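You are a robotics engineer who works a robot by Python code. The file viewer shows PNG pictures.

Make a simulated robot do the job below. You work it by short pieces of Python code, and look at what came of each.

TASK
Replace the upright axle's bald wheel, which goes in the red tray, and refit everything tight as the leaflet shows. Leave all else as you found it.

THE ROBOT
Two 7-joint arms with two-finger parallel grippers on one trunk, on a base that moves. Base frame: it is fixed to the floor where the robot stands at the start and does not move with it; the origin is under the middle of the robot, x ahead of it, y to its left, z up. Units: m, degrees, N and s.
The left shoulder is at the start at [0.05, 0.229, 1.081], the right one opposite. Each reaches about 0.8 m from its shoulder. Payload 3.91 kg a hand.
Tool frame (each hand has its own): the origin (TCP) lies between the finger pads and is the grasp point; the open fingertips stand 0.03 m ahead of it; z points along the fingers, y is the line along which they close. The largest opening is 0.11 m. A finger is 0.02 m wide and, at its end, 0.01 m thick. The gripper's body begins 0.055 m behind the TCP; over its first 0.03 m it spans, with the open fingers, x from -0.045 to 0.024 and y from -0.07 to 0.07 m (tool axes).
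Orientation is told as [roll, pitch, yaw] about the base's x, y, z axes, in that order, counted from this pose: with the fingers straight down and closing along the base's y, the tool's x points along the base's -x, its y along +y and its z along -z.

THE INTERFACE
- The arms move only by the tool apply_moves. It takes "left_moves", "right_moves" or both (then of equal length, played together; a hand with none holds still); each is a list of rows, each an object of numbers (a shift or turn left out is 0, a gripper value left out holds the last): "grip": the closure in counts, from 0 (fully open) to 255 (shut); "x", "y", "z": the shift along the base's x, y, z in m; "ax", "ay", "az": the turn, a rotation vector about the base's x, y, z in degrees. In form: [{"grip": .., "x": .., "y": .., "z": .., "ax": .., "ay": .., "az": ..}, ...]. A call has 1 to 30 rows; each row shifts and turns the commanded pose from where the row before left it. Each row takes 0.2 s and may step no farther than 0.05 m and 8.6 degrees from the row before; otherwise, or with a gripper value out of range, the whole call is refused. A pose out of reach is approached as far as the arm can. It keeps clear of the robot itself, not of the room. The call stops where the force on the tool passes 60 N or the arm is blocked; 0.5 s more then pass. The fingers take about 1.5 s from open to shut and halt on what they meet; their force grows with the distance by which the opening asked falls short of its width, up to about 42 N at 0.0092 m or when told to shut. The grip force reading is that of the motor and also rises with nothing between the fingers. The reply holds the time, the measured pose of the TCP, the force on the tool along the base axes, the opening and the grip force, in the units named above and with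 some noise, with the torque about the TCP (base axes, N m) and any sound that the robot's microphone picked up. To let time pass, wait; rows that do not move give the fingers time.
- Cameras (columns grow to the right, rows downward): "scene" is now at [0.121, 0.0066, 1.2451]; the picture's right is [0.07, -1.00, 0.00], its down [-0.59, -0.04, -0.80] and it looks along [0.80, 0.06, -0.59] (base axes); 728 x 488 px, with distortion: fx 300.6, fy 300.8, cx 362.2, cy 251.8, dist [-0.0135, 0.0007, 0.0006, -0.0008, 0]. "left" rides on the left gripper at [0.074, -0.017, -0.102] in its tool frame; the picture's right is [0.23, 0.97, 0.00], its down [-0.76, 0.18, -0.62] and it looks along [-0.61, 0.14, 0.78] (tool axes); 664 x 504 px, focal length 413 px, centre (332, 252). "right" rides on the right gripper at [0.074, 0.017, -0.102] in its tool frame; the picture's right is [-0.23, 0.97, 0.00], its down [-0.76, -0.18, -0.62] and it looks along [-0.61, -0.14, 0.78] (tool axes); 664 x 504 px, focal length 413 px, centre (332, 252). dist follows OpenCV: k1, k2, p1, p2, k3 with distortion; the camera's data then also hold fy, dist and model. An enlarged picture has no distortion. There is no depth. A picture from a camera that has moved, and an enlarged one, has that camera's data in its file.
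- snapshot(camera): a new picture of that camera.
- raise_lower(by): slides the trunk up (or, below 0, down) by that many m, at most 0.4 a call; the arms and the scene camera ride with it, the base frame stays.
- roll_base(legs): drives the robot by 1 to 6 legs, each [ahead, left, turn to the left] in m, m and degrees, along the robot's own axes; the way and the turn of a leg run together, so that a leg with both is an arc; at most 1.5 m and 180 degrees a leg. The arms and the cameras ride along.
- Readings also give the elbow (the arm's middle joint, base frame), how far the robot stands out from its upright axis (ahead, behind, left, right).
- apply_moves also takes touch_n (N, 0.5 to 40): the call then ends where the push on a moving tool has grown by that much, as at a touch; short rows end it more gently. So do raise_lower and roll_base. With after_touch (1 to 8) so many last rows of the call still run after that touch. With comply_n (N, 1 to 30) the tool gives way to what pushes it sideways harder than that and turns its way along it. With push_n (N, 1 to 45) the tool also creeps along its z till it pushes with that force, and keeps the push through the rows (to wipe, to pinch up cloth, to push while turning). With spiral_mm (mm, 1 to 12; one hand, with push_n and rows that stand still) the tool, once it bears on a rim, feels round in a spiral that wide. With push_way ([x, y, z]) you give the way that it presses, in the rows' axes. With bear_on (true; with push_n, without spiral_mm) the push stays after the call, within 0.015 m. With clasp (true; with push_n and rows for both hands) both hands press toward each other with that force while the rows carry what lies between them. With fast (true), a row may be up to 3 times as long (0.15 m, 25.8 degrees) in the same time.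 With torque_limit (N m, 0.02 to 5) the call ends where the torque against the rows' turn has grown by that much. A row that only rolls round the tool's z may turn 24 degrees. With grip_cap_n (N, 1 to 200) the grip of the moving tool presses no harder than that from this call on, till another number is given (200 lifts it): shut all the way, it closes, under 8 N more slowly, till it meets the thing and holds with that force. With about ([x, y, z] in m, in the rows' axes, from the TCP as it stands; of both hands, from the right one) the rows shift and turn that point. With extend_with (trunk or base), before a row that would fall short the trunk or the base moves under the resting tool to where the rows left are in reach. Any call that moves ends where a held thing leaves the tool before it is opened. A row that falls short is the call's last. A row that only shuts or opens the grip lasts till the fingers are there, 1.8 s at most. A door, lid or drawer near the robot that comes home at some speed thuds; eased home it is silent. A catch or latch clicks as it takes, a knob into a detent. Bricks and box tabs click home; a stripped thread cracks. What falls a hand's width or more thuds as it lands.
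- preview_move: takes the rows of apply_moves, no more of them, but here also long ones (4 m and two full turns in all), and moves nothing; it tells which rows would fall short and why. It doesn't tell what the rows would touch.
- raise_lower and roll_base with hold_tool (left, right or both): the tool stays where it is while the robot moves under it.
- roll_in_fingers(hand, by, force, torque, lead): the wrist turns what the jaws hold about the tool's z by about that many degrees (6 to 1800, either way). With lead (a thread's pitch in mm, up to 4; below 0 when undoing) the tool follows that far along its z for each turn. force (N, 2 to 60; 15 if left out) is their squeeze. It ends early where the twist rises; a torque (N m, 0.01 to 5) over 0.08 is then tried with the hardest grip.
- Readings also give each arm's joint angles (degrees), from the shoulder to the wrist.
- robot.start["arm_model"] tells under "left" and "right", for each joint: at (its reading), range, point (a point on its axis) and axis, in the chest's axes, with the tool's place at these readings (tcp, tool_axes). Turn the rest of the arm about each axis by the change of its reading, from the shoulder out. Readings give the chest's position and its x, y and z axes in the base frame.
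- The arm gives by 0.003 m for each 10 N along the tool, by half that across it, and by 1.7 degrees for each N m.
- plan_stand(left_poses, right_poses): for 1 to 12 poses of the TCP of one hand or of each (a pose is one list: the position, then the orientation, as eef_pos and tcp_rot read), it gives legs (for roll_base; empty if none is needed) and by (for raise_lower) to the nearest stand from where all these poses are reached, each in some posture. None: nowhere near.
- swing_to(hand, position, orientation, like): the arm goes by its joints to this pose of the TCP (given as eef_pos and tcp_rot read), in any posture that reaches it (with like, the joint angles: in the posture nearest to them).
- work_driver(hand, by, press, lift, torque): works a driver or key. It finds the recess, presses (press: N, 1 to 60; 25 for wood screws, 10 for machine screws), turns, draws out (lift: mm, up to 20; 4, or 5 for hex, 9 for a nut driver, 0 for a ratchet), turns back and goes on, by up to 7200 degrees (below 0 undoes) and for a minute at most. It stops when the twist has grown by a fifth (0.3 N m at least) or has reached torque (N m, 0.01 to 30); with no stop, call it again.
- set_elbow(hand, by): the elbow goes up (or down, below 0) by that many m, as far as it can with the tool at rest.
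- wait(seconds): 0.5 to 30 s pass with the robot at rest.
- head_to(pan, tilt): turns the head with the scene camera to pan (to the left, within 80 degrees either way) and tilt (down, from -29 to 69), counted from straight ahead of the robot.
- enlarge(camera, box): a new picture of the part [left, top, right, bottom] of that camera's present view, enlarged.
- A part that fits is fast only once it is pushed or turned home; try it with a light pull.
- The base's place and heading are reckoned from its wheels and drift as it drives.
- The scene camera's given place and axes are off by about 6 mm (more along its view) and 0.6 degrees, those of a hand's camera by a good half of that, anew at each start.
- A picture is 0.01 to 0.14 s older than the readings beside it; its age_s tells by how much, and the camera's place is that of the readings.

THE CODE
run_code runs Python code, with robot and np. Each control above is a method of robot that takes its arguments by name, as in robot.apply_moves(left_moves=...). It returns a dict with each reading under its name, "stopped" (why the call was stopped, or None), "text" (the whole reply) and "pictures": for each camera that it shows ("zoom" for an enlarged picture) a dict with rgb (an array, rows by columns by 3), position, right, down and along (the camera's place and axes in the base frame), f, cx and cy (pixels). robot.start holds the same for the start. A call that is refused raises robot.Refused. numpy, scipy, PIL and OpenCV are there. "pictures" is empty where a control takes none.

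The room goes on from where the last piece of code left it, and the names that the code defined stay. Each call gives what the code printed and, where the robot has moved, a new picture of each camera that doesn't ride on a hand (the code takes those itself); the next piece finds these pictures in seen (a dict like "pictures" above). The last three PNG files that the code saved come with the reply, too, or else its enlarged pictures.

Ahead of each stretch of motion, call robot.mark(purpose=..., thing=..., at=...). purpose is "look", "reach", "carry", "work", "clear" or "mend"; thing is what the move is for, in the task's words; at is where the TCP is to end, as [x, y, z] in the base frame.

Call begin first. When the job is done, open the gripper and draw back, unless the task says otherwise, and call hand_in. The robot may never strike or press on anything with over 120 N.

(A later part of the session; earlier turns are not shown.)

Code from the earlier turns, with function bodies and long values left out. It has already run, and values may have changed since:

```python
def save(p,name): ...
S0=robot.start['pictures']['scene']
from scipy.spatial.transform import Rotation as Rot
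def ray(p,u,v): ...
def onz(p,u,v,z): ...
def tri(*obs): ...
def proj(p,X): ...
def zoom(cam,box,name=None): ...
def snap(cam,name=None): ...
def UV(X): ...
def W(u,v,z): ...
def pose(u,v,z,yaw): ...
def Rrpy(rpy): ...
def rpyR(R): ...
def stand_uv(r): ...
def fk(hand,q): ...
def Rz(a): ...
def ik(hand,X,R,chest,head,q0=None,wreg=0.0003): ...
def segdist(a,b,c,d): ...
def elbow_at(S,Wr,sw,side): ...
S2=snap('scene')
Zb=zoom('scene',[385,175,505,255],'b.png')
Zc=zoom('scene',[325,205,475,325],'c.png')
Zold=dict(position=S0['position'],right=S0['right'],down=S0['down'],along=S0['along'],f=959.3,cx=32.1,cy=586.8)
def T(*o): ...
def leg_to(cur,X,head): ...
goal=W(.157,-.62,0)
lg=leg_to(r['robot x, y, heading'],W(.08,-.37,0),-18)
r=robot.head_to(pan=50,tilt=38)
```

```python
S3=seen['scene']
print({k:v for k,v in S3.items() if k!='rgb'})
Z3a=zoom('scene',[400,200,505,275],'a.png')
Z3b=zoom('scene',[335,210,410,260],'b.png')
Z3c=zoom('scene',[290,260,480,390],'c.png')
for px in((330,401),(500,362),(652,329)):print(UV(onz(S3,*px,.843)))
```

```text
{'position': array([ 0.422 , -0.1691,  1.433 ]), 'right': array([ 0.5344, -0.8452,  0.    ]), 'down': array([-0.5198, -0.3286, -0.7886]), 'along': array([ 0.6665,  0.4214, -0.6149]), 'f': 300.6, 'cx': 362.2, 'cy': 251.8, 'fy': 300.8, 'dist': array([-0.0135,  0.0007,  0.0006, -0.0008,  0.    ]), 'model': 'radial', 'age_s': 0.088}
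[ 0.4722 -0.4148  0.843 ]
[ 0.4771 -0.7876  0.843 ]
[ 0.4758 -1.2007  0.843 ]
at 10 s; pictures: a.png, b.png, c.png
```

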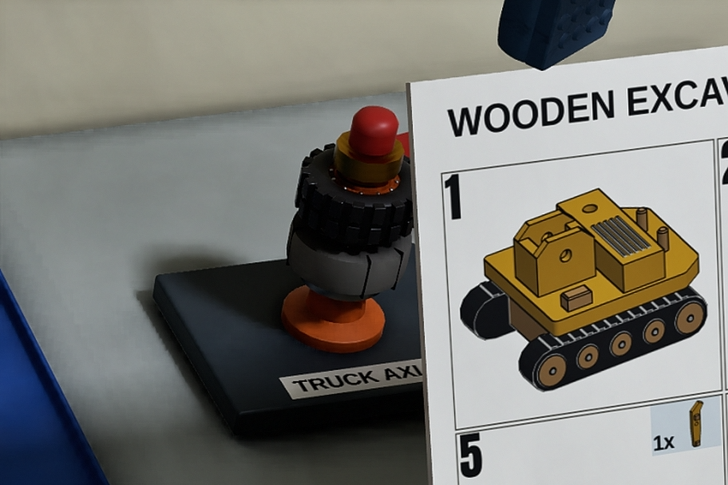

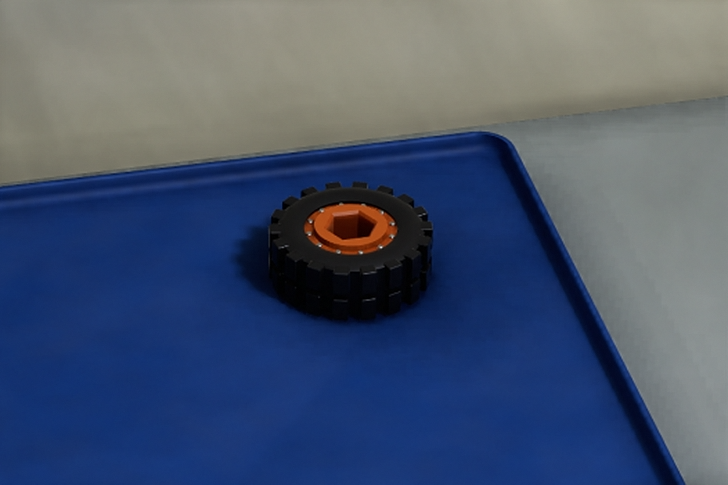

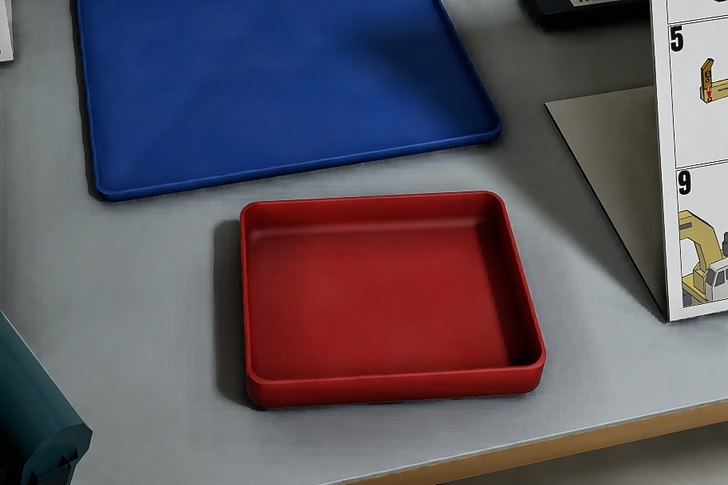

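```python
print('leaf top',T((Zold,179,87),(Zb,376,99),(Z3a,410,83)))
print('leaf bot',T((Zold,277,443),(Zc,645,333),(Z3c,669,321)))
print('leaf foot',T((Zold,124,373),(Zc,473,214),(Z3c,545,102)))
print('cap',T((Zold,109,193),(Zb,251,180),(Z3a,375,118)))
print('stand L top',T((Zold,27,301),(Zb,96,336),(Z3a,157,275)))
print('red corner',T((Zold,138,404),(Zc,482,274),(Z3c,498,194)))
print('wheel',T((S0,314.7,164),(Zc,203,102),(Z3b,351,225)))
# first zoom of the axle: box 330,110,450,200
k=485/90
Zo2=dict(position=S0['position'],right=S0['right'],down=S0['down'],along=S0['along'],f=300.6*k*.997,cx=364+(362.2-390)*k,cy=242.5+(251.8-155)*k)
AX0=tri((Zold,109,193),(Zb,251,180),(Z3a,375,118))[0]
print(proj(Zo2,AX0))
def hgt(p,u,v,c,r=0):
    o,d=ray(p,u,v);hd=np.linalg.norm(d[:2]);s=((c-o)[:2]@d[:2]/hd-r)/hd;return (o+d*s)[2]
dep=(AX0-Zo2['position'])@Zo2['along'];print('mm/px',dep/Zo2['f']*1000)
for n,u,v,rr in(('captop',343,97,0),('cap bottom front',342,131,.01),('nut top front',341,134,.014),('nut bot front',341,149,.014),('wheel top front',340,166,.027),('wheel bot front',340,195,.027),('bald top front',338,208,.027),('bald bot front',338,240,.027),('flange bot',337,250,.019),('foot top front',335,286,.023)):
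    print(n,round(hgt(Zo2,u,v,AX0,rr),4))
print('diam',[(n,round(w*(np.r_[AX0[:2],z]-Zo2['position'])@Zo2['along']/Zo2['f'],4)) for n,w,z in(('cap',32,.97),('nut',46,.955),('wheel',87,.935),('bald',85,.9),('foot',71,.865))])
for px in((243,205),(498,194),(545,358),(250,378)):print(UV(onz(Z3c,*px,.872)))
for px in((98,195),(502,128)):print(UV(onz(Z3c,*px,.851)))
```

```text
leaf top (array([ 0.6751, -0.7334,  1.109 ]), [0.0003, 0.0007, 0.0005])
leaf bot (array([ 0.5279, -0.7354,  0.8442]), [0.0002, 0.0009, 0.0008])
leaf foot (array([ 0.7184, -0.7348,  0.846 ]), [0.0004, 0.0015, 0.0012])
cap (array([ 0.8501, -0.8328,  0.9771]), [0.0006, 0.0015, 0.0011])
stand L top (array([ 0.9068, -0.7663,  0.8601]), [0.0006, 0.0015, 0.001])
red corner (array([ 0.6271, -0.659 ,  0.8684]), [0.0007, 0.001, 0.0007])
wheel (array([ 0.9801, -0.6196,  0.8689]), [0.0015, 0.0018, 0.0006])
[344.6081 101.3571]
mm/px 0.6295461888637857
captop 0.9797
cap bottom front 0.9617
nut top front 0.961
nut bot front 0.9518
wheel top front 0.9451
wheel bot front 0.9272
bald top front 0.919
bald bot front 0.8985
flange bot 0.8893
foot top front 0.8668
diam [('cap', np.float64(0.0202)), ('nut', np.float64(0.0293)), ('wheel', np.float64(0.0561)), ('bald', np.float64(0.0559)), ('foot', np.float64(0.0476))]
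[ 0.6496 -0.4943  0.872 ]
[ 0.6236 -0.6578  0.872 ]
[ 0.5049 -0.6403  0.872 ]
[ 0.5279 -0.4751  0.872 ]
[ 0.6962 -0.4035  0.851 ]
[ 0.6973 -0.6918  0.851 ]
at 10 s; pictures: none, as the robot has not moved
```

```python
lg=leg_to(r['robot x, y, heading'],goal,-30);print(lg)
r=robot.roll_base(legs=[lg]);print(r['stopped'])
r=robot.head_to(pan=58,tilt=42)
print(r['text']);print(UV(np.array(r['robot x, y, heading'])))
L1=snap('left','a.png')
```

```text
[0.2601934102362683, -0.021136585428794912, -12.3]
None
time: 13.2
left_eef_pos: [0.9584, -0.3878, 1.294]
left_tcp_rot: [0.0, -0.1, -30.2]
left_force: [-0.1, 0.0, -0.6]
left_wrist_torque: [-0.02, 0.03, -0.02]
left_grip_width: 0.1102
left_gripper_force: 0.1
left_joint angles: [108.0, 39.4, -71.8, 104.9, -67.2, 113.8, -107.2]
left_elbow: [1.0027, -0.1207, 1.3557]
right_eef_pos: [0.7874, -0.6722, 1.3078]
right_tcp_rot: [-0.1, 0.0, -30.1]
right_force: [0.1, -0.2, -0.2]
right_wrist_torque: [0.02, 0.02, 0.01]
right_grip_width: 0.1101
right_gripper_force: 0.2
right_joint angles: [110.5, 41.9, -72.0, 105.1, -64.8, 115.2, -108.6]
right_elbow: [0.5715, -0.8373, 1.364]
trunk travel left (down, up): [-0.491, 0.012]
robot x, y, heading: [0.5479, -0.3297, -30.0]
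stands out: [0.431, 0.295, 0.478, 0.49]
chest position: [0.5463, -0.3308, 1.2702]
chest axes: [[0.8651, -0.5016, 0.0], [0.5016, 0.8651, 0.0], [0.0, 0.0, 1.0]]
head pan, tilt: [57.9, 42.1]
[  0.1596  -0.6192 -30.    ]
at 13 s; pictures: scene, a.png
```

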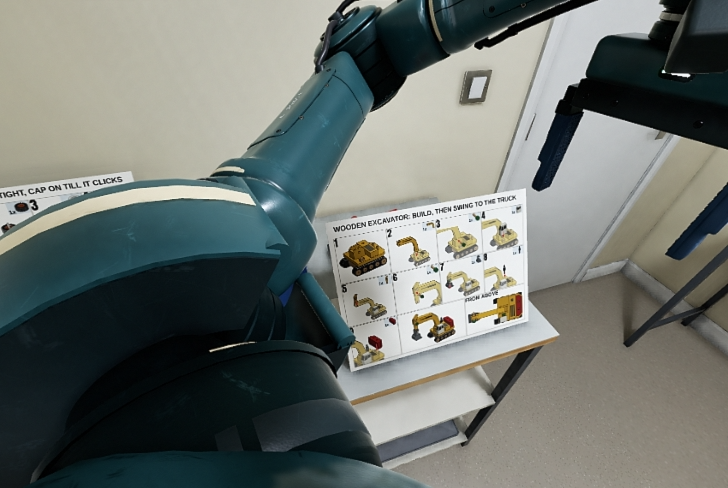

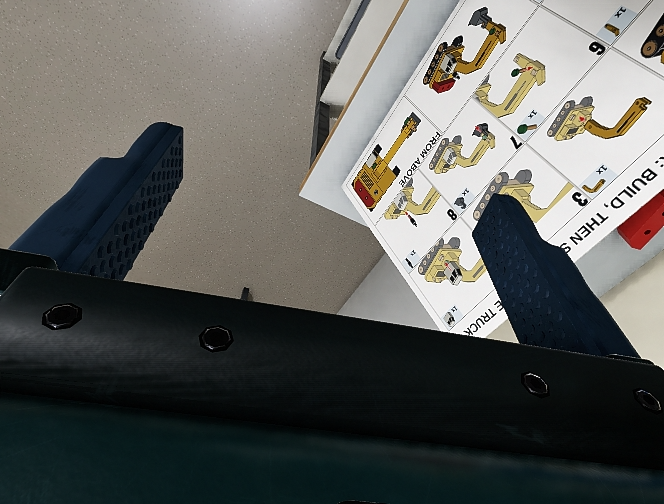

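```python
S4=seen['scene']
print('leaf corner predicted px',proj(S4,W(.675,-.7334,1.109)),proj(S4,W(.528,-.7354,.844)))
zoom('scene',[0,160,150,260],'a.png')
ST=dict(r)
def upd(r):
    global ST
    if 'left_eef_pos' in r: ST=dict(r)
    return r
def P(): return np.array(ST['left_eef_pos'])
def RR(): return Rrpy(ST['left_tcp_rot'])
LT0=W(.675,-.7334,1.11);LT1=W(.675,-1.16,1.11)
def clear_now():
    _,_,pts=fk('left',ST['left_joint angles']);C=np.array(ST['chest axes']).T
    pts=pts@C.T+np.array(ST['chest position'])
    return round(float(min(segdist(pts[1],pts[3],LT0,LT1),segdist(pts[3],pts[5],LT0,LT1))),3)
STD=set(robot.start.keys())
def show(r=None):
    r=ST if r is None else r
    print('t',r['time'],'stop',r['stopped'],'| P',r['left_eef_pos'],'uv',UV(np.array(r['left_eef_pos'])),'rot',r['left_tcp_rot'],'F',r['left_force'],'M',r['left_wrist_torque'],'w',r['left_grip_width'],'gf',r['left_gripper_force'],'q',r['left_joint angles'],'chest z',r['chest position'][2],'clr',clear_now(),{k:v for k,v in r.items() if k not in STD})
def G(w): return float(np.clip(255*(1-w/0.11),0,255))
def plan(wps,R1=None,grip=None,step=0.035,rstep=7,blend=0.04,rspan=(0,1),gspan=(0,0.6),P0=None,R0=None,w0=None):
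    P0=P() if P0 is None else P0;R0=RR() if R0 is None else R0
    pts=[P0]+[np.array(w,float) for w in wps];dense=[pts[0]]
    for i in range(1,len(pts)-1):
        a,b,c=pts[i-1],pts[i],pts[i+1];la,lc=np.linalg.norm(a-b),np.linalg.norm(c-b)
        bl=blend[i-1] if hasattr(blend,'__len__') else blend
        d=min(bl,la*(0.99 if i==1 else .5),lc*(0.99 if i==len(pts)-2 else .5))
        A=b+(a-b)/la*d;C=b+(c-b)/lc*d
        for t in np.linspace(0,1,15): dense.append((1-t)**2*A+2*t*(1-t)*b+t*t*C)
    dense.append(pts[-1]);dense=np.array(dense)
    s=np.r_[0,np.cumsum(np.linalg.norm(np.diff(dense,axis=0),axis=1))];L=s[-1]
    rv=np.zeros(3) if R1 is None else Rot.from_matrix(R1@R0.T).as_rotvec(degrees=True)
    n=max(1,int(L/step))
    while True:
        w=np.minimum(1,np.minimum(np.arange(1,n+1),np.arange(n,0,-1))/3.);f=np.r_[0,np.cumsum(w)]/w.sum()
        X=np.array([np.interp(f*L,s,dense[:,k]) for k in range(3)]).T
        fr=np.clip((f-rspan[0])/(rspan[1]-rspan[0]),0,1)
        if np.linalg.norm(np.diff(X,axis=0),axis=1).max()<=step and np.diff(fr).max()*np.linalg.norm(rv)<=rstep: break
        n+=1
    rows=[]
    for i in range(n):
        d=X[i+1]-X[i];a=rv*(fr[i+1]-fr[i])
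        row=dict(x=float(d[0]),y=float(d[1]),z=float(d[2]),ax=float(a[0]),ay=float(a[1]),az=float(a[2]))
        if grip is not None and f[i]>=gspan[0]: row['grip']=G(grip)
        rows.append(row)
    return rows
def run(rows,**k):
    for i in range(0,len(rows),30):
        r=upd(robot.apply_moves(left_moves=rows[i:i+30],**k))
        if r['stopped']: break
    show(r);return r
def mark(p,t,at): robot.mark(purpose=p,thing=t,at=[round(float(a),4) for a in at])
chest=np.array(ST['chest position']);q0=np.array(ST['left_joint angles'])
for yaw in (0,20,44.5):
    for n,X,rpy in (('axlo',W(.85,-.833,.925),[0,0,yaw]),('axhi',W(.85,-.833,1.07),[0,0,yaw]),('spare',W(.975,-.62,.88),[0,-15,yaw]),('red',W(.575,-.57,.88),[0,0,yaw]),('blue',W(.8,-.62,.88),[0,0,yaw])):
        q,e,pts=ik('left',X,Rrpy(rpy),chest,-30.1,q0)
        print(yaw,n,q.round(0),round(e,4),'elbow',UV(pts[3]).round(3),'clear',round(min(segdist(pts[1],pts[3],LT0,LT1),segdist(pts[3],pts[5],LT0,LT1)),3))
rows=plan([W(.78,-.83,1.24),W(.825,-.82,1.10)],Rrpy([0,0,20]),grip=0.05,blend=.12,step=.045)
print(len(rows),robot.preview_move(left_moves=rows)['text'])
```

```text
leaf corner predicted px [325.5431 223.7991] [352.0082 372.3149]
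0 axlo [  70.   78.  -96.   66.  -83.   65. -163.] 0.0 elbow [ 0.701 -0.603  1.239] clear 0.121
0 axhi [  88.   85.  -90.   74.  -90.   88. -161.] 0.0 elbow [ 0.701 -0.572  1.269] clear 0.186
0 spare [ 105.   99. -147.   65.  -87.   33. -172.] 0.0496 elbow [ 0.68  -0.492  1.244] clear 0.213
0 red [  75.  125. -140.  134. -137.   43. -124.] 0.0 elbow [ 0.598 -0.376  1.298] clear 0.196
0 blue [  82.  109. -125.   91.  -88.   48. -169.] 0.0 elbow [ 0.658 -0.446  1.27 ] clear 0.172
20 axlo [  70.   78.  -96.   66.  -83.   65. -143.] 0.0 elbow [ 0.701 -0.603  1.239] clear 0.121
20 axhi [  88.   85.  -90.   74.  -90.   88. -141.] 0.0 elbow [ 0.701 -0.572  1.269] clear 0.186
20 spare [  96.   93. -147.   56.  -63.   33. -172.] 0.0184 elbow [ 0.69  -0.522  1.253] clear 0.215
20 red [  81.  130. -142.  134. -135.   47. -110.] 0.0 elbow [ 0.579 -0.359  1.284] clear 0.196
20 blue [  82.  109. -125.   91.  -88.   48. -149.] 0.0 elbow [ 0.658 -0.446  1.27 ] clear 0.172
44.5 axlo [  71.   78.  -97.   66.  -83.   65. -119.] 0.0 elbow [ 0.701 -0.604  1.24 ] clear 0.121
44.5 axhi [  88.   85.  -90.   74.  -90.   88. -116.] 0.0 elbow [ 0.701 -0.572  1.269] clear 0.186
44.5 spare [  56.   87. -111.   48.  -56.   37. -153.] 0.0 elbow [ 0.696 -0.549  1.244] clear 0.202
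44.5 red [  88.  136. -143.  134. -134.   53.  -92.] 0.0 elbow [ 0.552 -0.341  1.263] clear 0.196
44.5 blue [  82.  108. -124.   91.  -88.   48. -124.] 0.0 elbow [ 0.658 -0.447  1.271] clear 0.172
14 every row is in reach
at 13 s; pictures: scene, a.png
```

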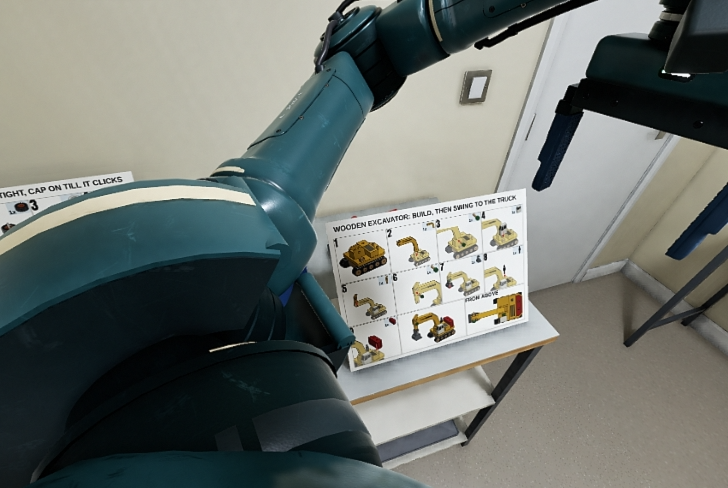

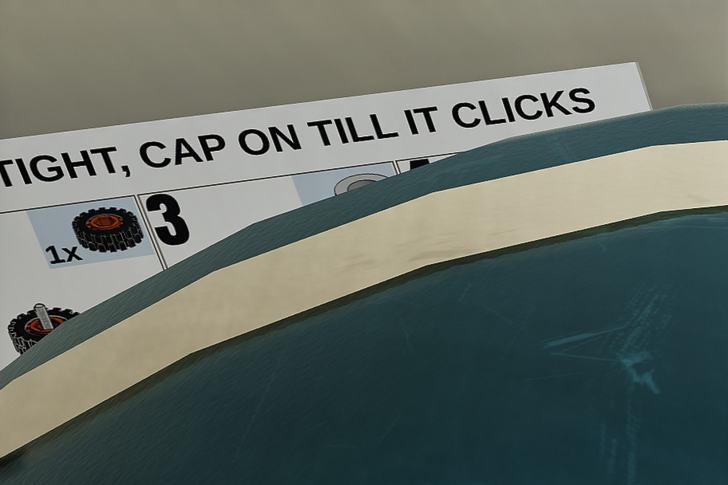

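```python
YAW=50
PIC={}
def shot(name,box=None,fn=None):
    p=snap('left') if box is None else zoom('left',box)
    p['P']=P();p['R']=RR();p['w']=ST['left_grip_width'];PIC[name]=p
    save(p,fn or name+'.png');return p
shot('h0',fn='a.png')
mark('reach','red cap',W(.85,-.833,1.045))
rows=plan([W(.85,-.833,1.25),W(.85,-.833,1.045)],Rrpy([0,0,YAW]),grip=0.06,blend=.13,step=.045,rspan=(0,1))
cum=P()+np.cumsum([[q['x'],q['y'],q['z']] for q in rows],axis=0)
k=next(i for i,c in enumerate(cum) if UV(c)[0]>0.80)+1
print(len(rows),k,UV(cum[k-1]))
r=run(rows[:k]);rest=rows[k:]
shot('h1')
```

```text
16 11 [ 0.8229 -0.8401  1.2152]
t 15.9 stop None | P [1.1751, -0.0227, 1.2143] uv [ 0.8221 -0.8399  1.2143] rot [-0.2, 0.0, 27.2] F [0.4, -0.5, -0.5] M [0.01, 0.03, 0.0] w 0.0597 gf 0.1 q [123.2, 80.7, -104.0, 74.6, -89.9, 109.4, -129.4] chest z 1.2705 clr 0.24 {"left joints allow a turn about the tool's z of": [40.0, -300.0]}
at 16 s; pictures: scene, a.png, h1.png
```

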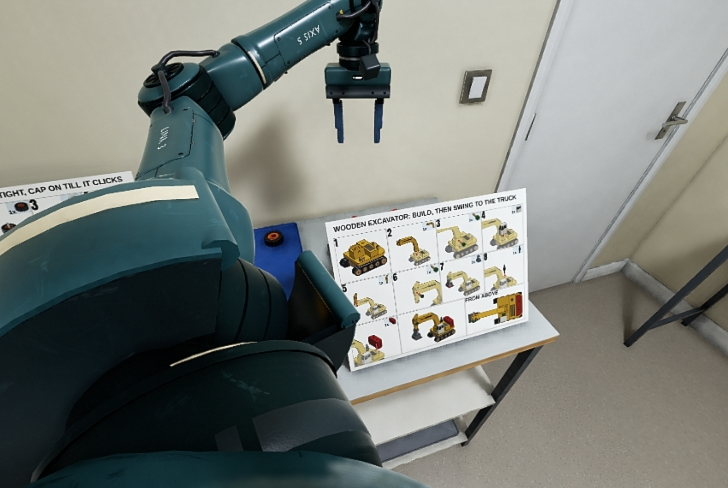

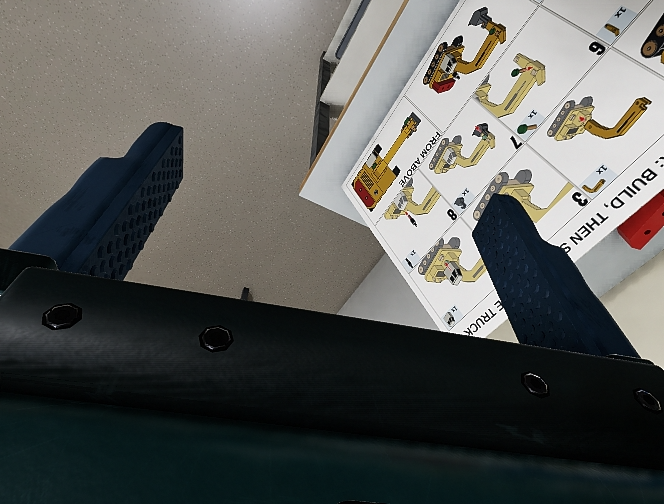

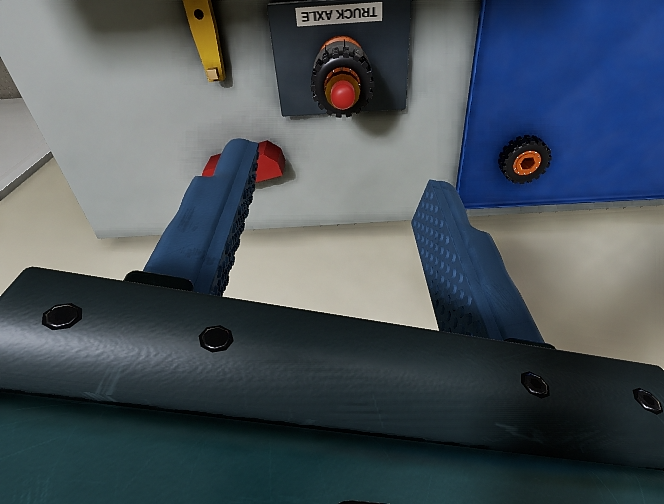

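```python
shot('h1a',[255,0,430,133]);shot('h1w',[470,118,580,202])
Z4w=zoom('scene',[215,200,335,280])
print(UV(onz(PIC['h1'],343,96,.975)))
r=run(rest)
shot('h2')
```

```text
[ 0.8568 -0.8345  0.975 ]
t 17.5 stop None | P [1.1901, 0.0013, 1.0447] uv [ 0.8496 -0.8333  1.0447] rot [0.1, 0.1, 50.0] F [0.1, 0.4, -0.3] M [0.01, 0.01, -0.07] w 0.0597 gf 0.1 q [102.3, 83.8, -110.9, 73.5, -86.2, 82.2, -110.7] chest z 1.2705 clr 0.177 {"left joints allow a turn about the tool's z of": [60.0, -280.0]}
at 18 s; pictures: scene, h1a.png, h1w.png, h2.png
```

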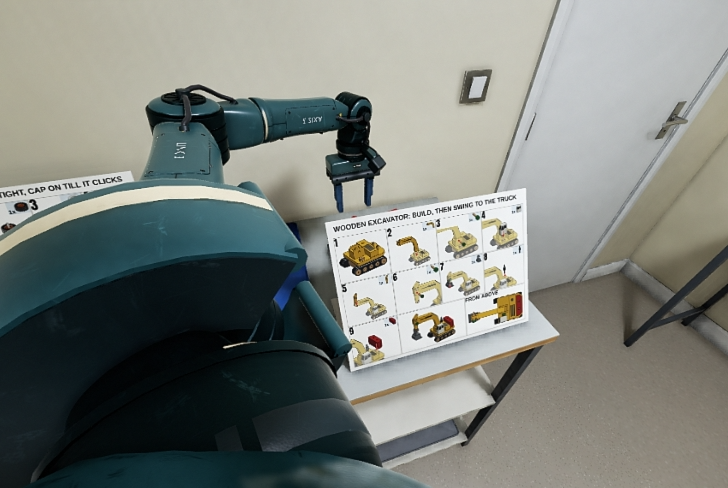

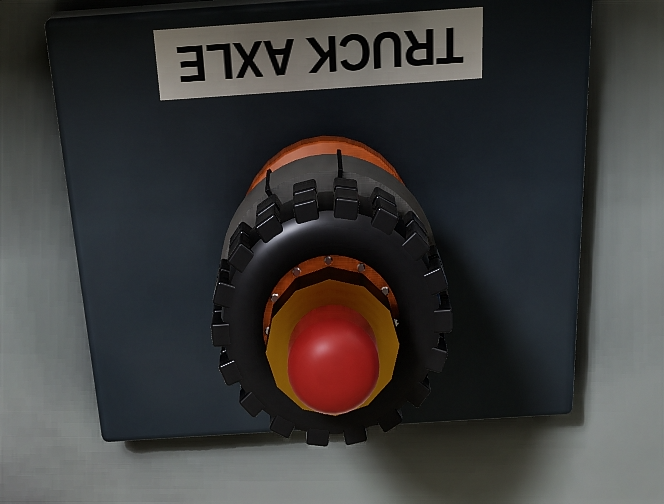

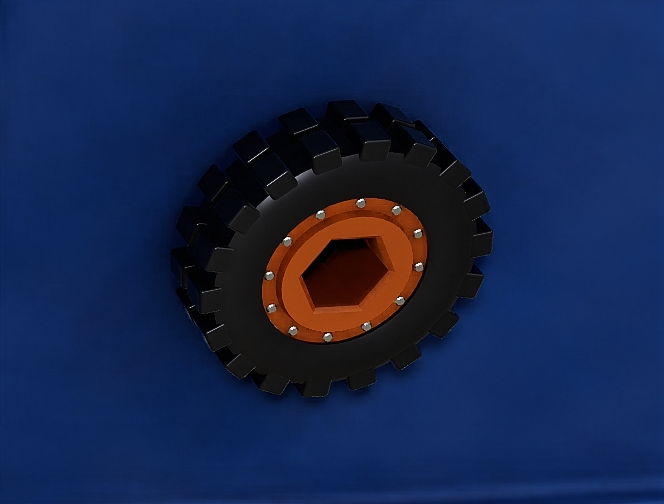

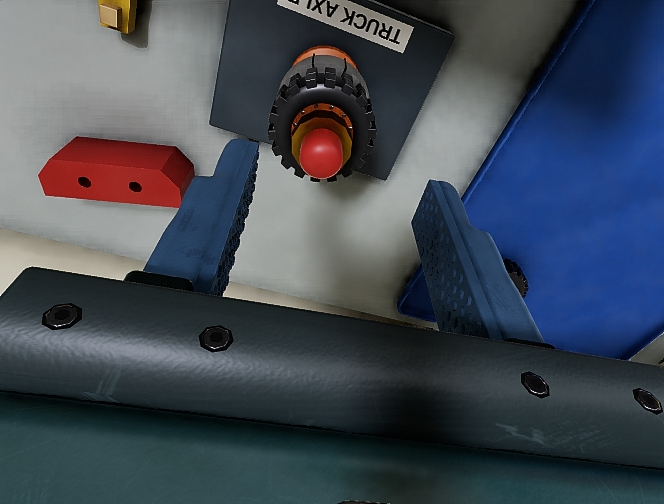

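```python
shot('h2a',[225,40,425,192]);shot('h2f',[170,125,330,246]);shot('h2g',[385,165,545,286])
p=PIC['h2'];print({k:v for k,v in p.items() if k!='rgb'})
for n in('h1','h2'):
    p=PIC[n];print(p['R'].T@(p['position']-p['P']),p['R'].T@p['right'],p['R'].T@p['down'],p['R'].T@p['along'])
```

```text
{'position': array([ 1.1551, -0.0668,  1.1462]), 'right': array([-0.8915,  0.453 ,  0.0027]), 'down': array([0.3556, 0.6962, 0.6237]), 'along': array([ 0.2806,  0.5569, -0.7817]), 'f': 413.3, 'cx': 332.0, 'cy': 252.0, 'age_s': 0.085, 'P': array([1.1901, 0.0013, 1.0447]), 'R': array([[-0.6428, -0.766 , -0.0025],
       [-0.766 ,  0.6428, -0.0002],
       [ 0.0017,  0.0017, -1.    ]]), 'w': 0.0597}
[ 0.0729 -0.0177 -0.1011] [ 0.2273  0.9739 -0.0016] [-0.7625  0.177  -0.6222] [-0.6058  0.1426  0.7827]
[ 0.0748 -0.0168 -0.1014] [ 0.226   0.9741 -0.0006] [-0.7608  0.1762 -0.6247] [-0.6083  0.1417  0.7809]
at 18 s; pictures: h2a.png, h2f.png, h2g.png
```

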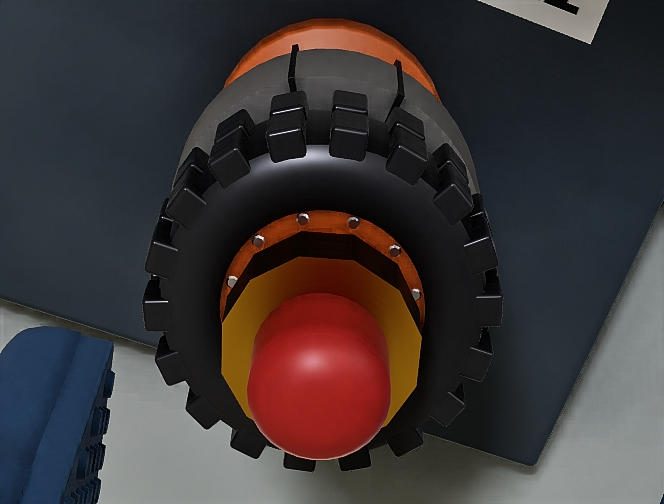

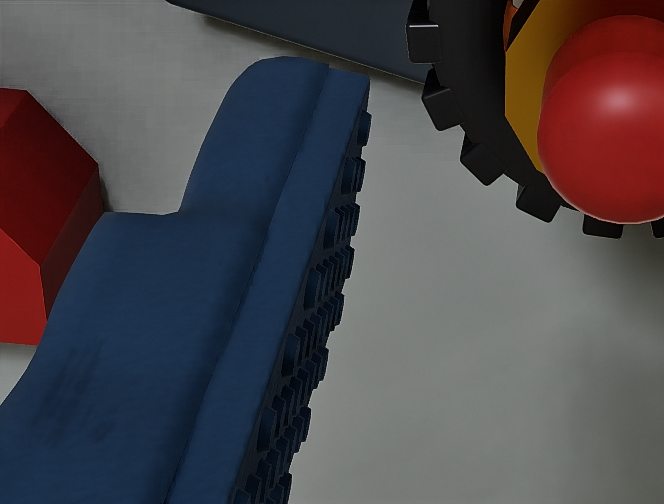

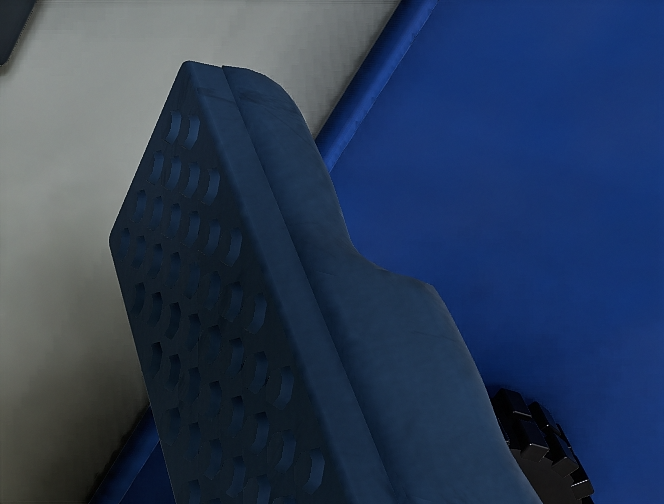

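```python
for i in range(3):
    rr=robot.snapshot(camera='left');print(rr['pictures']['left']['position'],rr['pictures']['left']['along'],[k for k in rr if k!='pictures'],rr['text'])
for n in PIC: 
    p=PIC[n];print(n,p['position'],p['R'].T@(p['position']-p['P']),p['R'].T@p['along'],p['f'],p['cx'],p['cy'])
def toolcam(p):
    q=dict(p);q['position']=np.array([.074,-.017,-.102])
    q['right']=np.array([.2266,.974,-.001]);q['down']=np.array([-.7616,.1766,-.6235]);q['along']=np.array([-.607,.1421,.7818]);return q
print('tips',onz(toolcam(PIC['h2f']),369,75,.03),onz(toolcam(PIC['h2g']),184,60,.03),onz(toolcam(PIC['h2g']),108,240,.03))
print('tips open',onz(toolcam(PIC['h0']),183,127,.03),onz(toolcam(PIC['h0']),183,178,.03),onz(toolcam(PIC['h0']),495,193,.03),onz(toolcam(PIC['h0']),472,232,.03))
print('nut top',T((PIC['h1a'],332,346),(PIC['h2a'],321,347)))
print('corner',T((PIC['h1a'],572,412),(PIC['h2a'],535,466)))
print('corner2',T((PIC['h1a'],103,441),(PIC['h2'],209.5,124)))
print('label',T((PIC['h1a'],482,78),(PIC['h2a'],591,44)))
for a,b in(((297,273),(232,282)),((329,260),(258,241)),((361,268),(303,219)),((385,291),(353,223)),((396,323),(394,250))): print('stud',T((PIC['h1a'],*a),(PIC['h2a'],*b)))
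for a,b in(((275,298),(232,282)),((297,273),(258,241)),((329,260),(303,219)),((361,268),(353,223)),((385,291),(394,250)),((396,323),(416,294))): print('stud2',T((PIC['h1a'],*a),(PIC['h2a'],*b)))
```

```text
[ 1.1551 -0.0668  1.1462] [ 0.2806  0.5569 -0.7817] ['stopped', 'text', 'taken'] taken
[ 1.1551 -0.0668  1.1462] [ 0.2806  0.5569 -0.7817] ['stopped', 'text', 'taken'] taken
[ 1.1551 -0.0668  1.1462] [ 0.2806  0.5569 -0.7817] ['stopped', 'text', 'taken'] taken
h0 [ 0.8855 -0.3668  1.395 ] [ 0.0734 -0.0185 -0.1011] [-0.607   0.1437  0.7816] 413.3 332.0 252.0
h1 [ 1.1182 -0.0714  1.3155] [ 0.0729 -0.0177 -0.1011] [-0.6058  0.1426  0.7827] 413.3 332.0 252.0
h1a [ 1.1182 -0.0714  1.3155] [ 0.0729 -0.0177 -0.1011] [-0.6058  0.1426  0.7827] 1566.1 292.2 954.9
h1w [ 1.1182 -0.0714  1.3155] [ 0.0729 -0.0177 -0.1011] [-0.6058  0.1426  0.7827] 2479.7 -826.0 804.0
h2 [ 1.1551 -0.0668  1.1462] [ 0.0748 -0.0168 -0.1014] [-0.6083  0.1417  0.7809] 413.3 332.0 252.0
h2a [ 1.1551 -0.0668  1.1462] [ 0.0748 -0.0168 -0.1014] [-0.6083  0.1417  0.7809] 1370.4 355.2 702.9
h2f [ 1.1551 -0.0668  1.1462] [ 0.0748 -0.0168 -0.1014] [-0.6083  0.1417  0.7809] 1715.1 672.3 528.0
h2g [ 1.1551 -0.0668  1.1462] [ 0.0748 -0.0168 -0.1014] [-0.6083  0.1417  0.7809] 1715.1 -220.0 362.0
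tips [ 0.0118 -0.0277  0.03  ] [0.0119 0.0334 0.03  ] [-0.0074  0.0335  0.03  ]
tips open [ 0.0117 -0.0527  0.03  ] [-0.0076 -0.0525  0.03  ] [0.012 0.059 0.03 ] [-0.0062  0.0584  0.03  ]
nut top (array([ 0.8592, -0.8346,  0.955 ]), [0.0001, 0.0001])
corner (array([ 0.9137, -0.7656,  0.857 ]), [0.0001, 0.0001])
corner2 (array([ 0.9136, -0.9045,  0.8534]), [0.0, 0.0])
label (array([ 0.8247, -0.7922,  0.8582]), [0.0, 0.0])
stud (array([ 0.8349, -0.846 ,  0.9957]), [0.0058, 0.0058])
stud (array([ 0.8459, -0.8409,  0.9487]), [0.0073, 0.0073])
stud (array([ 0.877 , -0.8295,  0.8413]), [0.0056, 0.0056])
stud (array([ 0.8959, -0.8167,  0.7861]), [0.0003, 0.0003])
stud (array([ 0.8842, -0.8142,  0.8439]), [0.0044, 0.0044])
stud2 (array([ 0.8435, -0.8482,  0.9767]), [0.0027, 0.0027])
stud2 (array([ 0.8472, -0.8445,  0.9482]), [0.0036, 0.0036])
stud2 (array([ 0.856 , -0.8366,  0.9065]), [0.0033, 0.0033])
stud2 (array([ 0.8647, -0.8266,  0.8781]), [0.0013, 0.0013])
stud2 (array([ 0.8666, -0.8195,  0.8859]), [0.0011, 0.0011])
stud2 (array([ 0.8664, -0.8172,  0.9095]), [0.0027, 0.0027])
at 18 s; pictures: none, as the robot has not moved
```

```python
DC=np.array([-.0022,-.0029,0])
CM=np.array([[.2266,.974,-.001],[-.7616,.1766,-.6235],[-.607,.1421,.7818]]).T
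U_,_,V_=np.linalg.svd(CM);CM=U_@V_
C0=np.array([.074,-.017,-.1017])
def cc(n):
    p=PIC[n];q=dict(p)
    q['position']=0.5*(p['position']+p['P']+p['R']@C0)+p['R']@DC
    M=0.5*(np.array([p['right'],p['down'],p['along']]).T+p['R']@CM)
    q['right'],q['down'],q['along']=M.T
    return q
def circ(p,px,z):
    X=np.array([onz(p,u,v,z)[:2] for u,v in px]);m=X.mean(0);Y=X-m
    s=np.linalg.lstsq(np.c_[2*Y,np.ones(len(Y))],(Y**2).sum(1),rcond=None)[0]
    c=s[:2]+m;rad=np.linalg.norm(X-c,axis=1)
    return np.r_[c,z],round(rad.mean(),4),round(rad.std(),5),np.degrees(np.arctan2(*(X-c).T[::-1])).round(1)
for a,b in(((275,298),(258,241)),((297,273),(303,219)),((329,260),(353,223)),((361,268),(394,250)),((385,291),(416,294))): print('stud',T((cc('h1a'),*a),(cc('h2a'),*b)))
print('corner',T((cc('h1a'),572,412),(cc('h2a'),535,466)),T((cc('h1a'),482,78),(cc('h2a'),591,44)))
nut2=[(222,322),(221,368),(249,282),(296,256),(354,260),(400,291),(422,338),(416,386)]
nut1=[(265,347),(275,313),(298,289),(331,279),(365,288),(389,311),(399,345),(392,378),(272,380)]
st2=[(232,282),(258,241),(303,219),(353,223),(394,250),(416,294)]
st1=[(275,298),(297,273),(329,260),(361,268),(385,291),(396,323)]
for z in(.955,.96,.965):
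    print(circ(cc('h2a'),nut2,z));print(circ(cc('h1a'),nut1,z))
for z in(.942,.947):
    print(circ(cc('h2a'),st2,z));print(circ(cc('h1a'),st1,z))
sp=[(361,203),(397,210),(418,233),(418,267),(400,300),(367,326),(328,337),(293,330),(271,308),(270,275),(287,241),(320,215)]
for z in(.863,.868):
    print('spare',circ(cc('h1w'),sp,z));print(circ(cc('h1w'),[(331,239),(381,234),(395,270),(361,311),(311,312),(298,277)],z))
```

```text
stud (array([ 0.8501, -0.8501,  0.9531]), [0.0004, 0.0004])
stud (array([ 0.8458, -0.8448,  0.9508]), [0.0004, 0.0004])
stud (array([ 0.8441, -0.8377,  0.9501]), [0.0007, 0.0007])
stud (array([ 0.8467, -0.8306,  0.948 ]), [0.0006, 0.0006])
stud (array([ 0.8516, -0.8255,  0.9491]), [0.0005, 0.0005])
corner (array([ 0.9136, -0.7696,  0.862 ]), [0.0005, 0.0005]) (array([ 0.8263, -0.7954,  0.8602]), [0.0007, 0.0007])
(array([1.2022, 0.0082, 0.955 ]), np.float64(0.0151), np.float64(7e-05), array([ -46.4,  -18.9,  -74.5, -104.4, -136. , -166.8,  162.9,  133.6]))
(array([1.2015, 0.0063, 0.955 ]), np.float64(0.0151), np.float64(4e-05), array([ -52. ,  -81.7, -109.3, -138. , -167.7,  164.2,  134.4,  105.9,  -23.3]))
(array([1.2011, 0.0062, 0.96  ]), np.float64(0.0147), np.float64(7e-05), array([ -46.4,  -18.9,  -74.5, -104.4, -136. , -166.8,  162.9,  133.6]))
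(array([1.2004, 0.0052, 0.96  ]), np.float64(0.0149), np.float64(4e-05), array([ -52. ,  -81.7, -109.3, -138. , -167.7,  164.2,  134.4,  105.9,  -23.3]))
(array([1.2   , 0.0043, 0.965 ]), np.float64(0.0143), np.float64(6e-05), array([ -46.4,  -18.9,  -74.5, -104.4, -136. , -166.8,  162.9,  133.6]))
(array([1.1993, 0.0041, 0.965 ]), np.float64(0.0147), np.float64(4e-05), array([ -52. ,  -81.7, -109.3, -138. , -167.7,  164.2,  134.4,  105.9,  -23.3]))
(array([1.2016, 0.0072, 0.942 ]), np.float64(0.0147), np.float64(3e-05), array([ -46.2,  -76.4, -106.3, -135.7, -165. ,  164.5]))
(array([1.2008, 0.0059, 0.942 ]), np.float64(0.0147), np.float64(0.00014), array([ -76.8, -106. , -136.3, -165.4,  164.9,  134.9]))
(array([1.2006, 0.0054, 0.947 ]), np.float64(0.0143), np.float64(3e-05), array([ -46.2,  -76.4, -106.3, -135.7, -165. ,  164.5]))
(array([1.1997, 0.0049, 0.947 ]), np.float64(0.0145), np.float64(0.00014), array([ -76.8, -106. , -136.3, -165.4,  164.9,  134.9]))
spare (array([1.1417, 0.2489, 0.863 ]), np.float64(0.0146), np.float64(7e-05), array([-136.1, -166.3,  164.3,  133.9,  104.6,   74.5,   44.5,   13.9,  -16.2,  -46.3,  -76. , -105.3]))
(array([1.1417, 0.2499, 0.863 ]), np.float64(0.0095), np.float64(0.00012), array([-104.8, -165.2,  136.5,   73.5,   10.2,  -46.5]))
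spare (array([1.1414, 0.2453, 0.868 ]), np.float64(0.0144), np.float64(7e-05), array([-136.1, -166.3,  164.3,  133.9,  104.6,   74.5,   44.5,   13.9,  -16.2,  -46.3,  -76. , -105.3]))
(array([1.1415, 0.2464, 0.868 ]), np.float64(0.0094), np.float64(0.00012), array([-104.8, -165.2,  136.5,   73.5,   10.2,  -46.5]))
at 18 s; pictures: none, as the robot has not moved
```

```python
AX=np.array([1.2008,0.0057])
def A(z,dx=0,dy=0): return np.array([AX[0]+dx,AX[1]+dy,z])
RV=Rrpy([0,0,YAW])
mark('reach','red cap',A(.997))
r=run(plan([A(1.02),A(.997)],RV,grip=0.04,step=.02,blend=.02))
shot('h3');shot('h3a',[230,80,430,232])
```

```text
t 18.8 stop None | P [1.2012, 0.0058, 0.9957] uv [ 0.8607 -0.8379  0.9957] rot [0.1, 0.1, 50.0] F [-0.3, 0.1, 0.8] M [-0.01, -0.01, 0.02] w 0.0396 gf 0.0 q [98.5, 79.7, -118.0, 67.3, -80.7, 72.8, -114.1] chest z 1.271 clr 0.16 {"left joints allow a turn about the tool's z of": [50.0, -280.0]}
at 19 s; pictures: scene, h3.png, h3a.png
```

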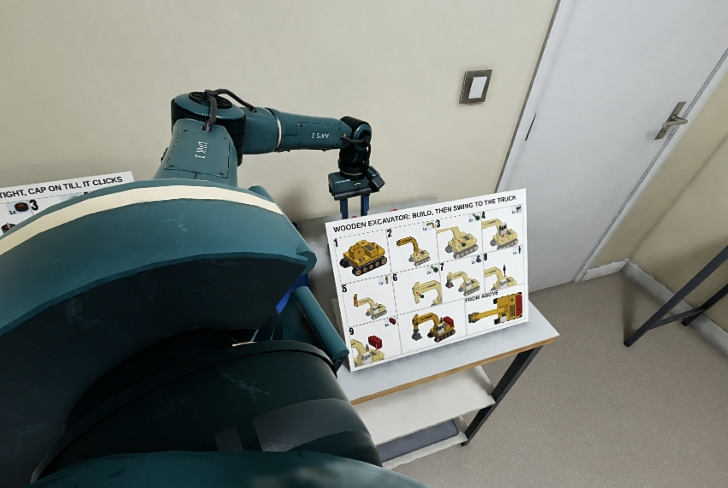

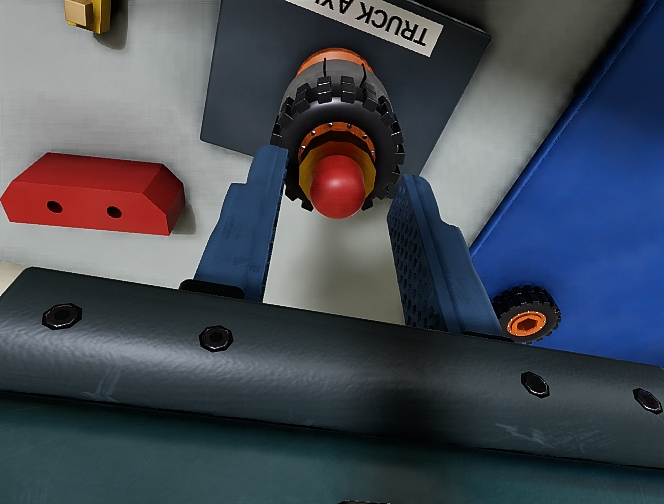

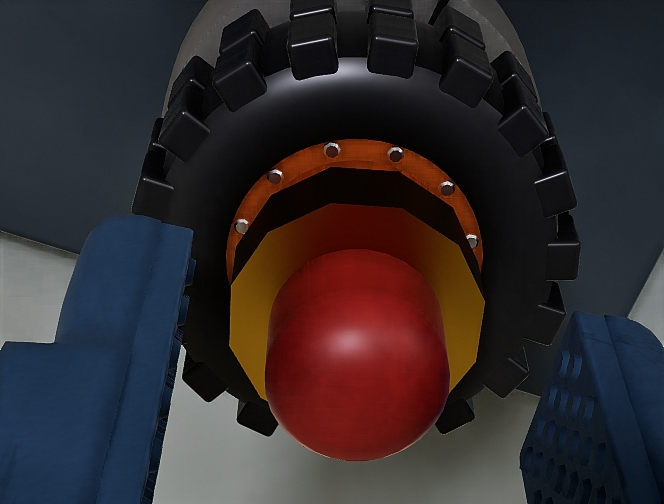

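```python
nut3=[(231,284),(229,345),(267,232),(328,203),(402,207),(459,244),(485,304),(477,362)]
st3=[(241,226),(275,176),(332,150),(396,155),(447,187),(473,241)]
for z in(.955,.96,.965):
    print(circ(cc('h3a'),nut3,z)[:3]);print(circ(cc('h2a'),nut2,z)[:3])
for z in(.942,.947):
    print(circ(cc('h3a'),st3,z)[:3]);print(circ(cc('h2a'),st2,z)[:3])
print('tips',onz(toolcam(PIC['h3a']),193,228,.03),onz(toolcam(PIC['h3a']),574,311,.03),onz(toolcam(PIC['h3a']),519,461,.03))
p=PIC['h3'];print(p['R'].T@(p['position']-p['P']),p['R'].T@p['along'])
def vert(p,top,bot,z):
    X=onz(p,*top,z);o,d=ray(p,*bot);s=(X-o)[:2]@d[:2]/(d[:2]@d[:2]);return (o+d*s)[2]
print('nut bottom',vert(cc('h3a'),(328,203),(330,167),.961),vert(cc('h3a'),(402,207),(399,171),.961))
shot('h3w',[475,275,580,355])
```

```text
(array([1.2027, 0.0072, 0.955 ]), np.float64(0.0151), np.float64(5e-05))
(array([1.2022, 0.0082, 0.955 ]), np.float64(0.0151), np.float64(7e-05))
(array([1.2016, 0.0047, 0.96  ]), np.float64(0.0146), np.float64(5e-05))
(array([1.2011, 0.0062, 0.96  ]), np.float64(0.0147), np.float64(7e-05))
(array([1.2004, 0.0023, 0.965 ]), np.float64(0.014), np.float64(5e-05))
(array([1.2   , 0.0043, 0.965 ]), np.float64(0.0143), np.float64(6e-05))
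(array([1.2022, 0.0061, 0.942 ]), np.float64(0.0147), np.float64(4e-05))
(array([1.2016, 0.0072, 0.942 ]), np.float64(0.0147), np.float64(3e-05))
(array([1.2012, 0.0039, 0.947 ]), np.float64(0.0142), np.float64(4e-05))
(array([1.2006, 0.0054, 0.947 ]), np.float64(0.0143), np.float64(3e-05))
tips [ 0.0119 -0.0178  0.03  ] [0.0118 0.0235 0.03  ] [-0.008   0.0237  0.03  ]
[ 0.0746 -0.0169 -0.1007] [-0.6072  0.1419  0.7818]
nut bottom 0.9514027784061508 0.951454752617946
at 19 s; pictures: h3w.png
```

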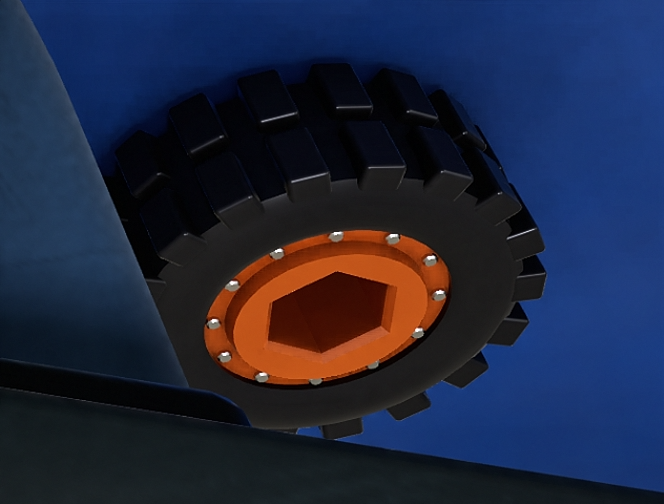

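```python
sp3=[(336,236),(393,238),(431,259),(439,294),(418,333),(262,377),(224,356),(214,323),(233,286),(277,254)]
for z in(.858,.861,.864):
    print('spare',circ(cc('h1w'),sp,z)[:3],circ(cc('h3w'),sp3,z)[:3])
AX=np.array([1.2024,0.0068])
mark('reach','red cap',A(.9895))
r=run(plan([A(.9895)],grip=0.028,step=.004)+[dict(grip=255)],grip_cap_n=30)
shot('h4a',[230,80,430,232])
```

```text
spare (array([1.1419, 0.2524, 0.858 ]), np.float64(0.0147), np.float64(7e-05)) (array([1.1425, 0.2544, 0.858 ]), np.float64(0.0148), np.float64(6e-05))
spare (array([1.1418, 0.2503, 0.861 ]), np.float64(0.0146), np.float64(7e-05)) (array([1.1428, 0.2505, 0.861 ]), np.float64(0.0147), np.float64(6e-05))
spare (array([1.1416, 0.2481, 0.864 ]), np.float64(0.0145), np.float64(7e-05)) (array([1.1432, 0.2465, 0.864 ]), np.float64(0.0145), np.float64(5e-05))
t 20.7 stop None | P [1.2013, 0.0063, 0.9901] uv [ 0.8611 -0.8376  0.9901] rot [-0.2, 0.2, 50.0] F [-0.9, -0.1, 0.4] M [-0.14, -0.06, 0.05] w 0.0189 gf 25.0 q [97.3, 79.2, -118.0, 66.5, -79.9, 71.6, -114.7] chest z 1.271 clr 0.158 {"left joints allow a turn about the tool's z of": [50.0, -280.0]}
at 21 s; pictures: scene, h4a.png
```

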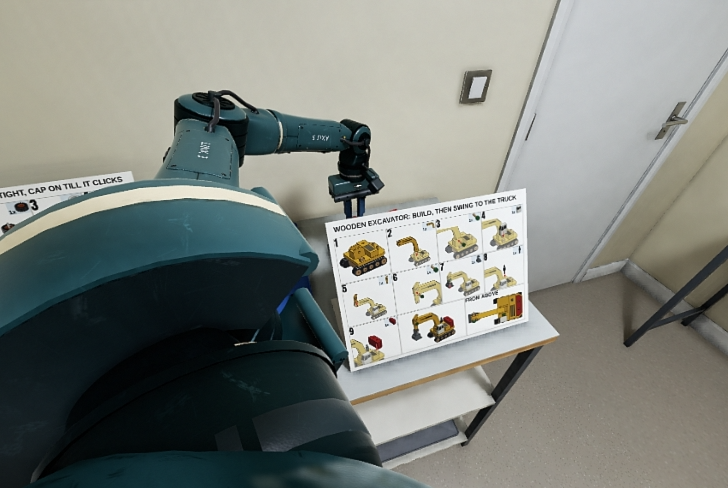

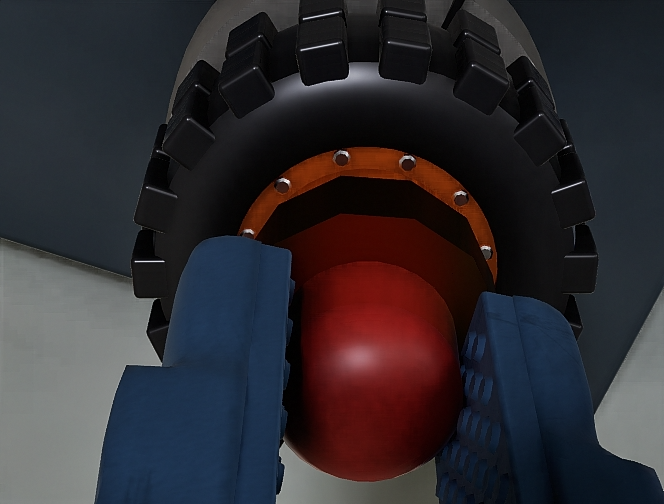

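```python
CMD=np.array([1.202,0.0069,0.9903]);CMR=RV.copy()
def run(rows,**k):
    global CMD,CMR
    for i in range(0,len(rows),30):
        r=upd(robot.apply_moves(left_moves=rows[i:i+30],**k))
        for q in rows[i:i+30]:
            CMD=CMD+np.array([q.get('x',0),q.get('y',0),q.get('z',0)])
            CMR=Rot.from_rotvec([q.get('ax',0),q.get('ay',0),q.get('az',0)],degrees=True).as_matrix()@CMR
        if r['stopped']: break
    show(r);print('   meas-cmd mm',((P()-CMD)*1000).round(1),Rot.from_matrix(RR()@CMR.T).as_rotvec(degrees=True).round(1))
    if r['stopped'] or 'push_n' in k or 'comply_n' in k: CMD=P();CMR=RR()
    return r
def pl(wps,R1=None,**k): return plan(wps,R1,P0=CMD,R0=CMR,**k)
CAP_ON=CMD.copy()
mark('work','red cap',A(1.004))
r=run([dict(z=.002)]*7)
shot('h5');shot('h5a',[230,80,430,232])
```

```text
t 22.6 stop None | P [1.2018, 0.0047, 1.0035] uv [ 0.8604 -0.8391  1.0035] rot [-0.1, 0.1, 50.0] F [-0.6, -0.2, 0.9] M [0.02, 0.0, -0.04] w 0.0189 gf 24.8 q [99.0, 79.7, -117.0, 67.0, -81.1, 74.1, -114.2] chest z 1.271 clr 0.164 {"left joints allow a turn about the tool's z of": [50.0, -280.0], 'heard': 'pop'}
   meas-cmd mm [-0.2 -2.2 -0.8] [-0.1 -0.   0. ]
at 23 s; pictures: scene, h5.png, h5a.png
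```

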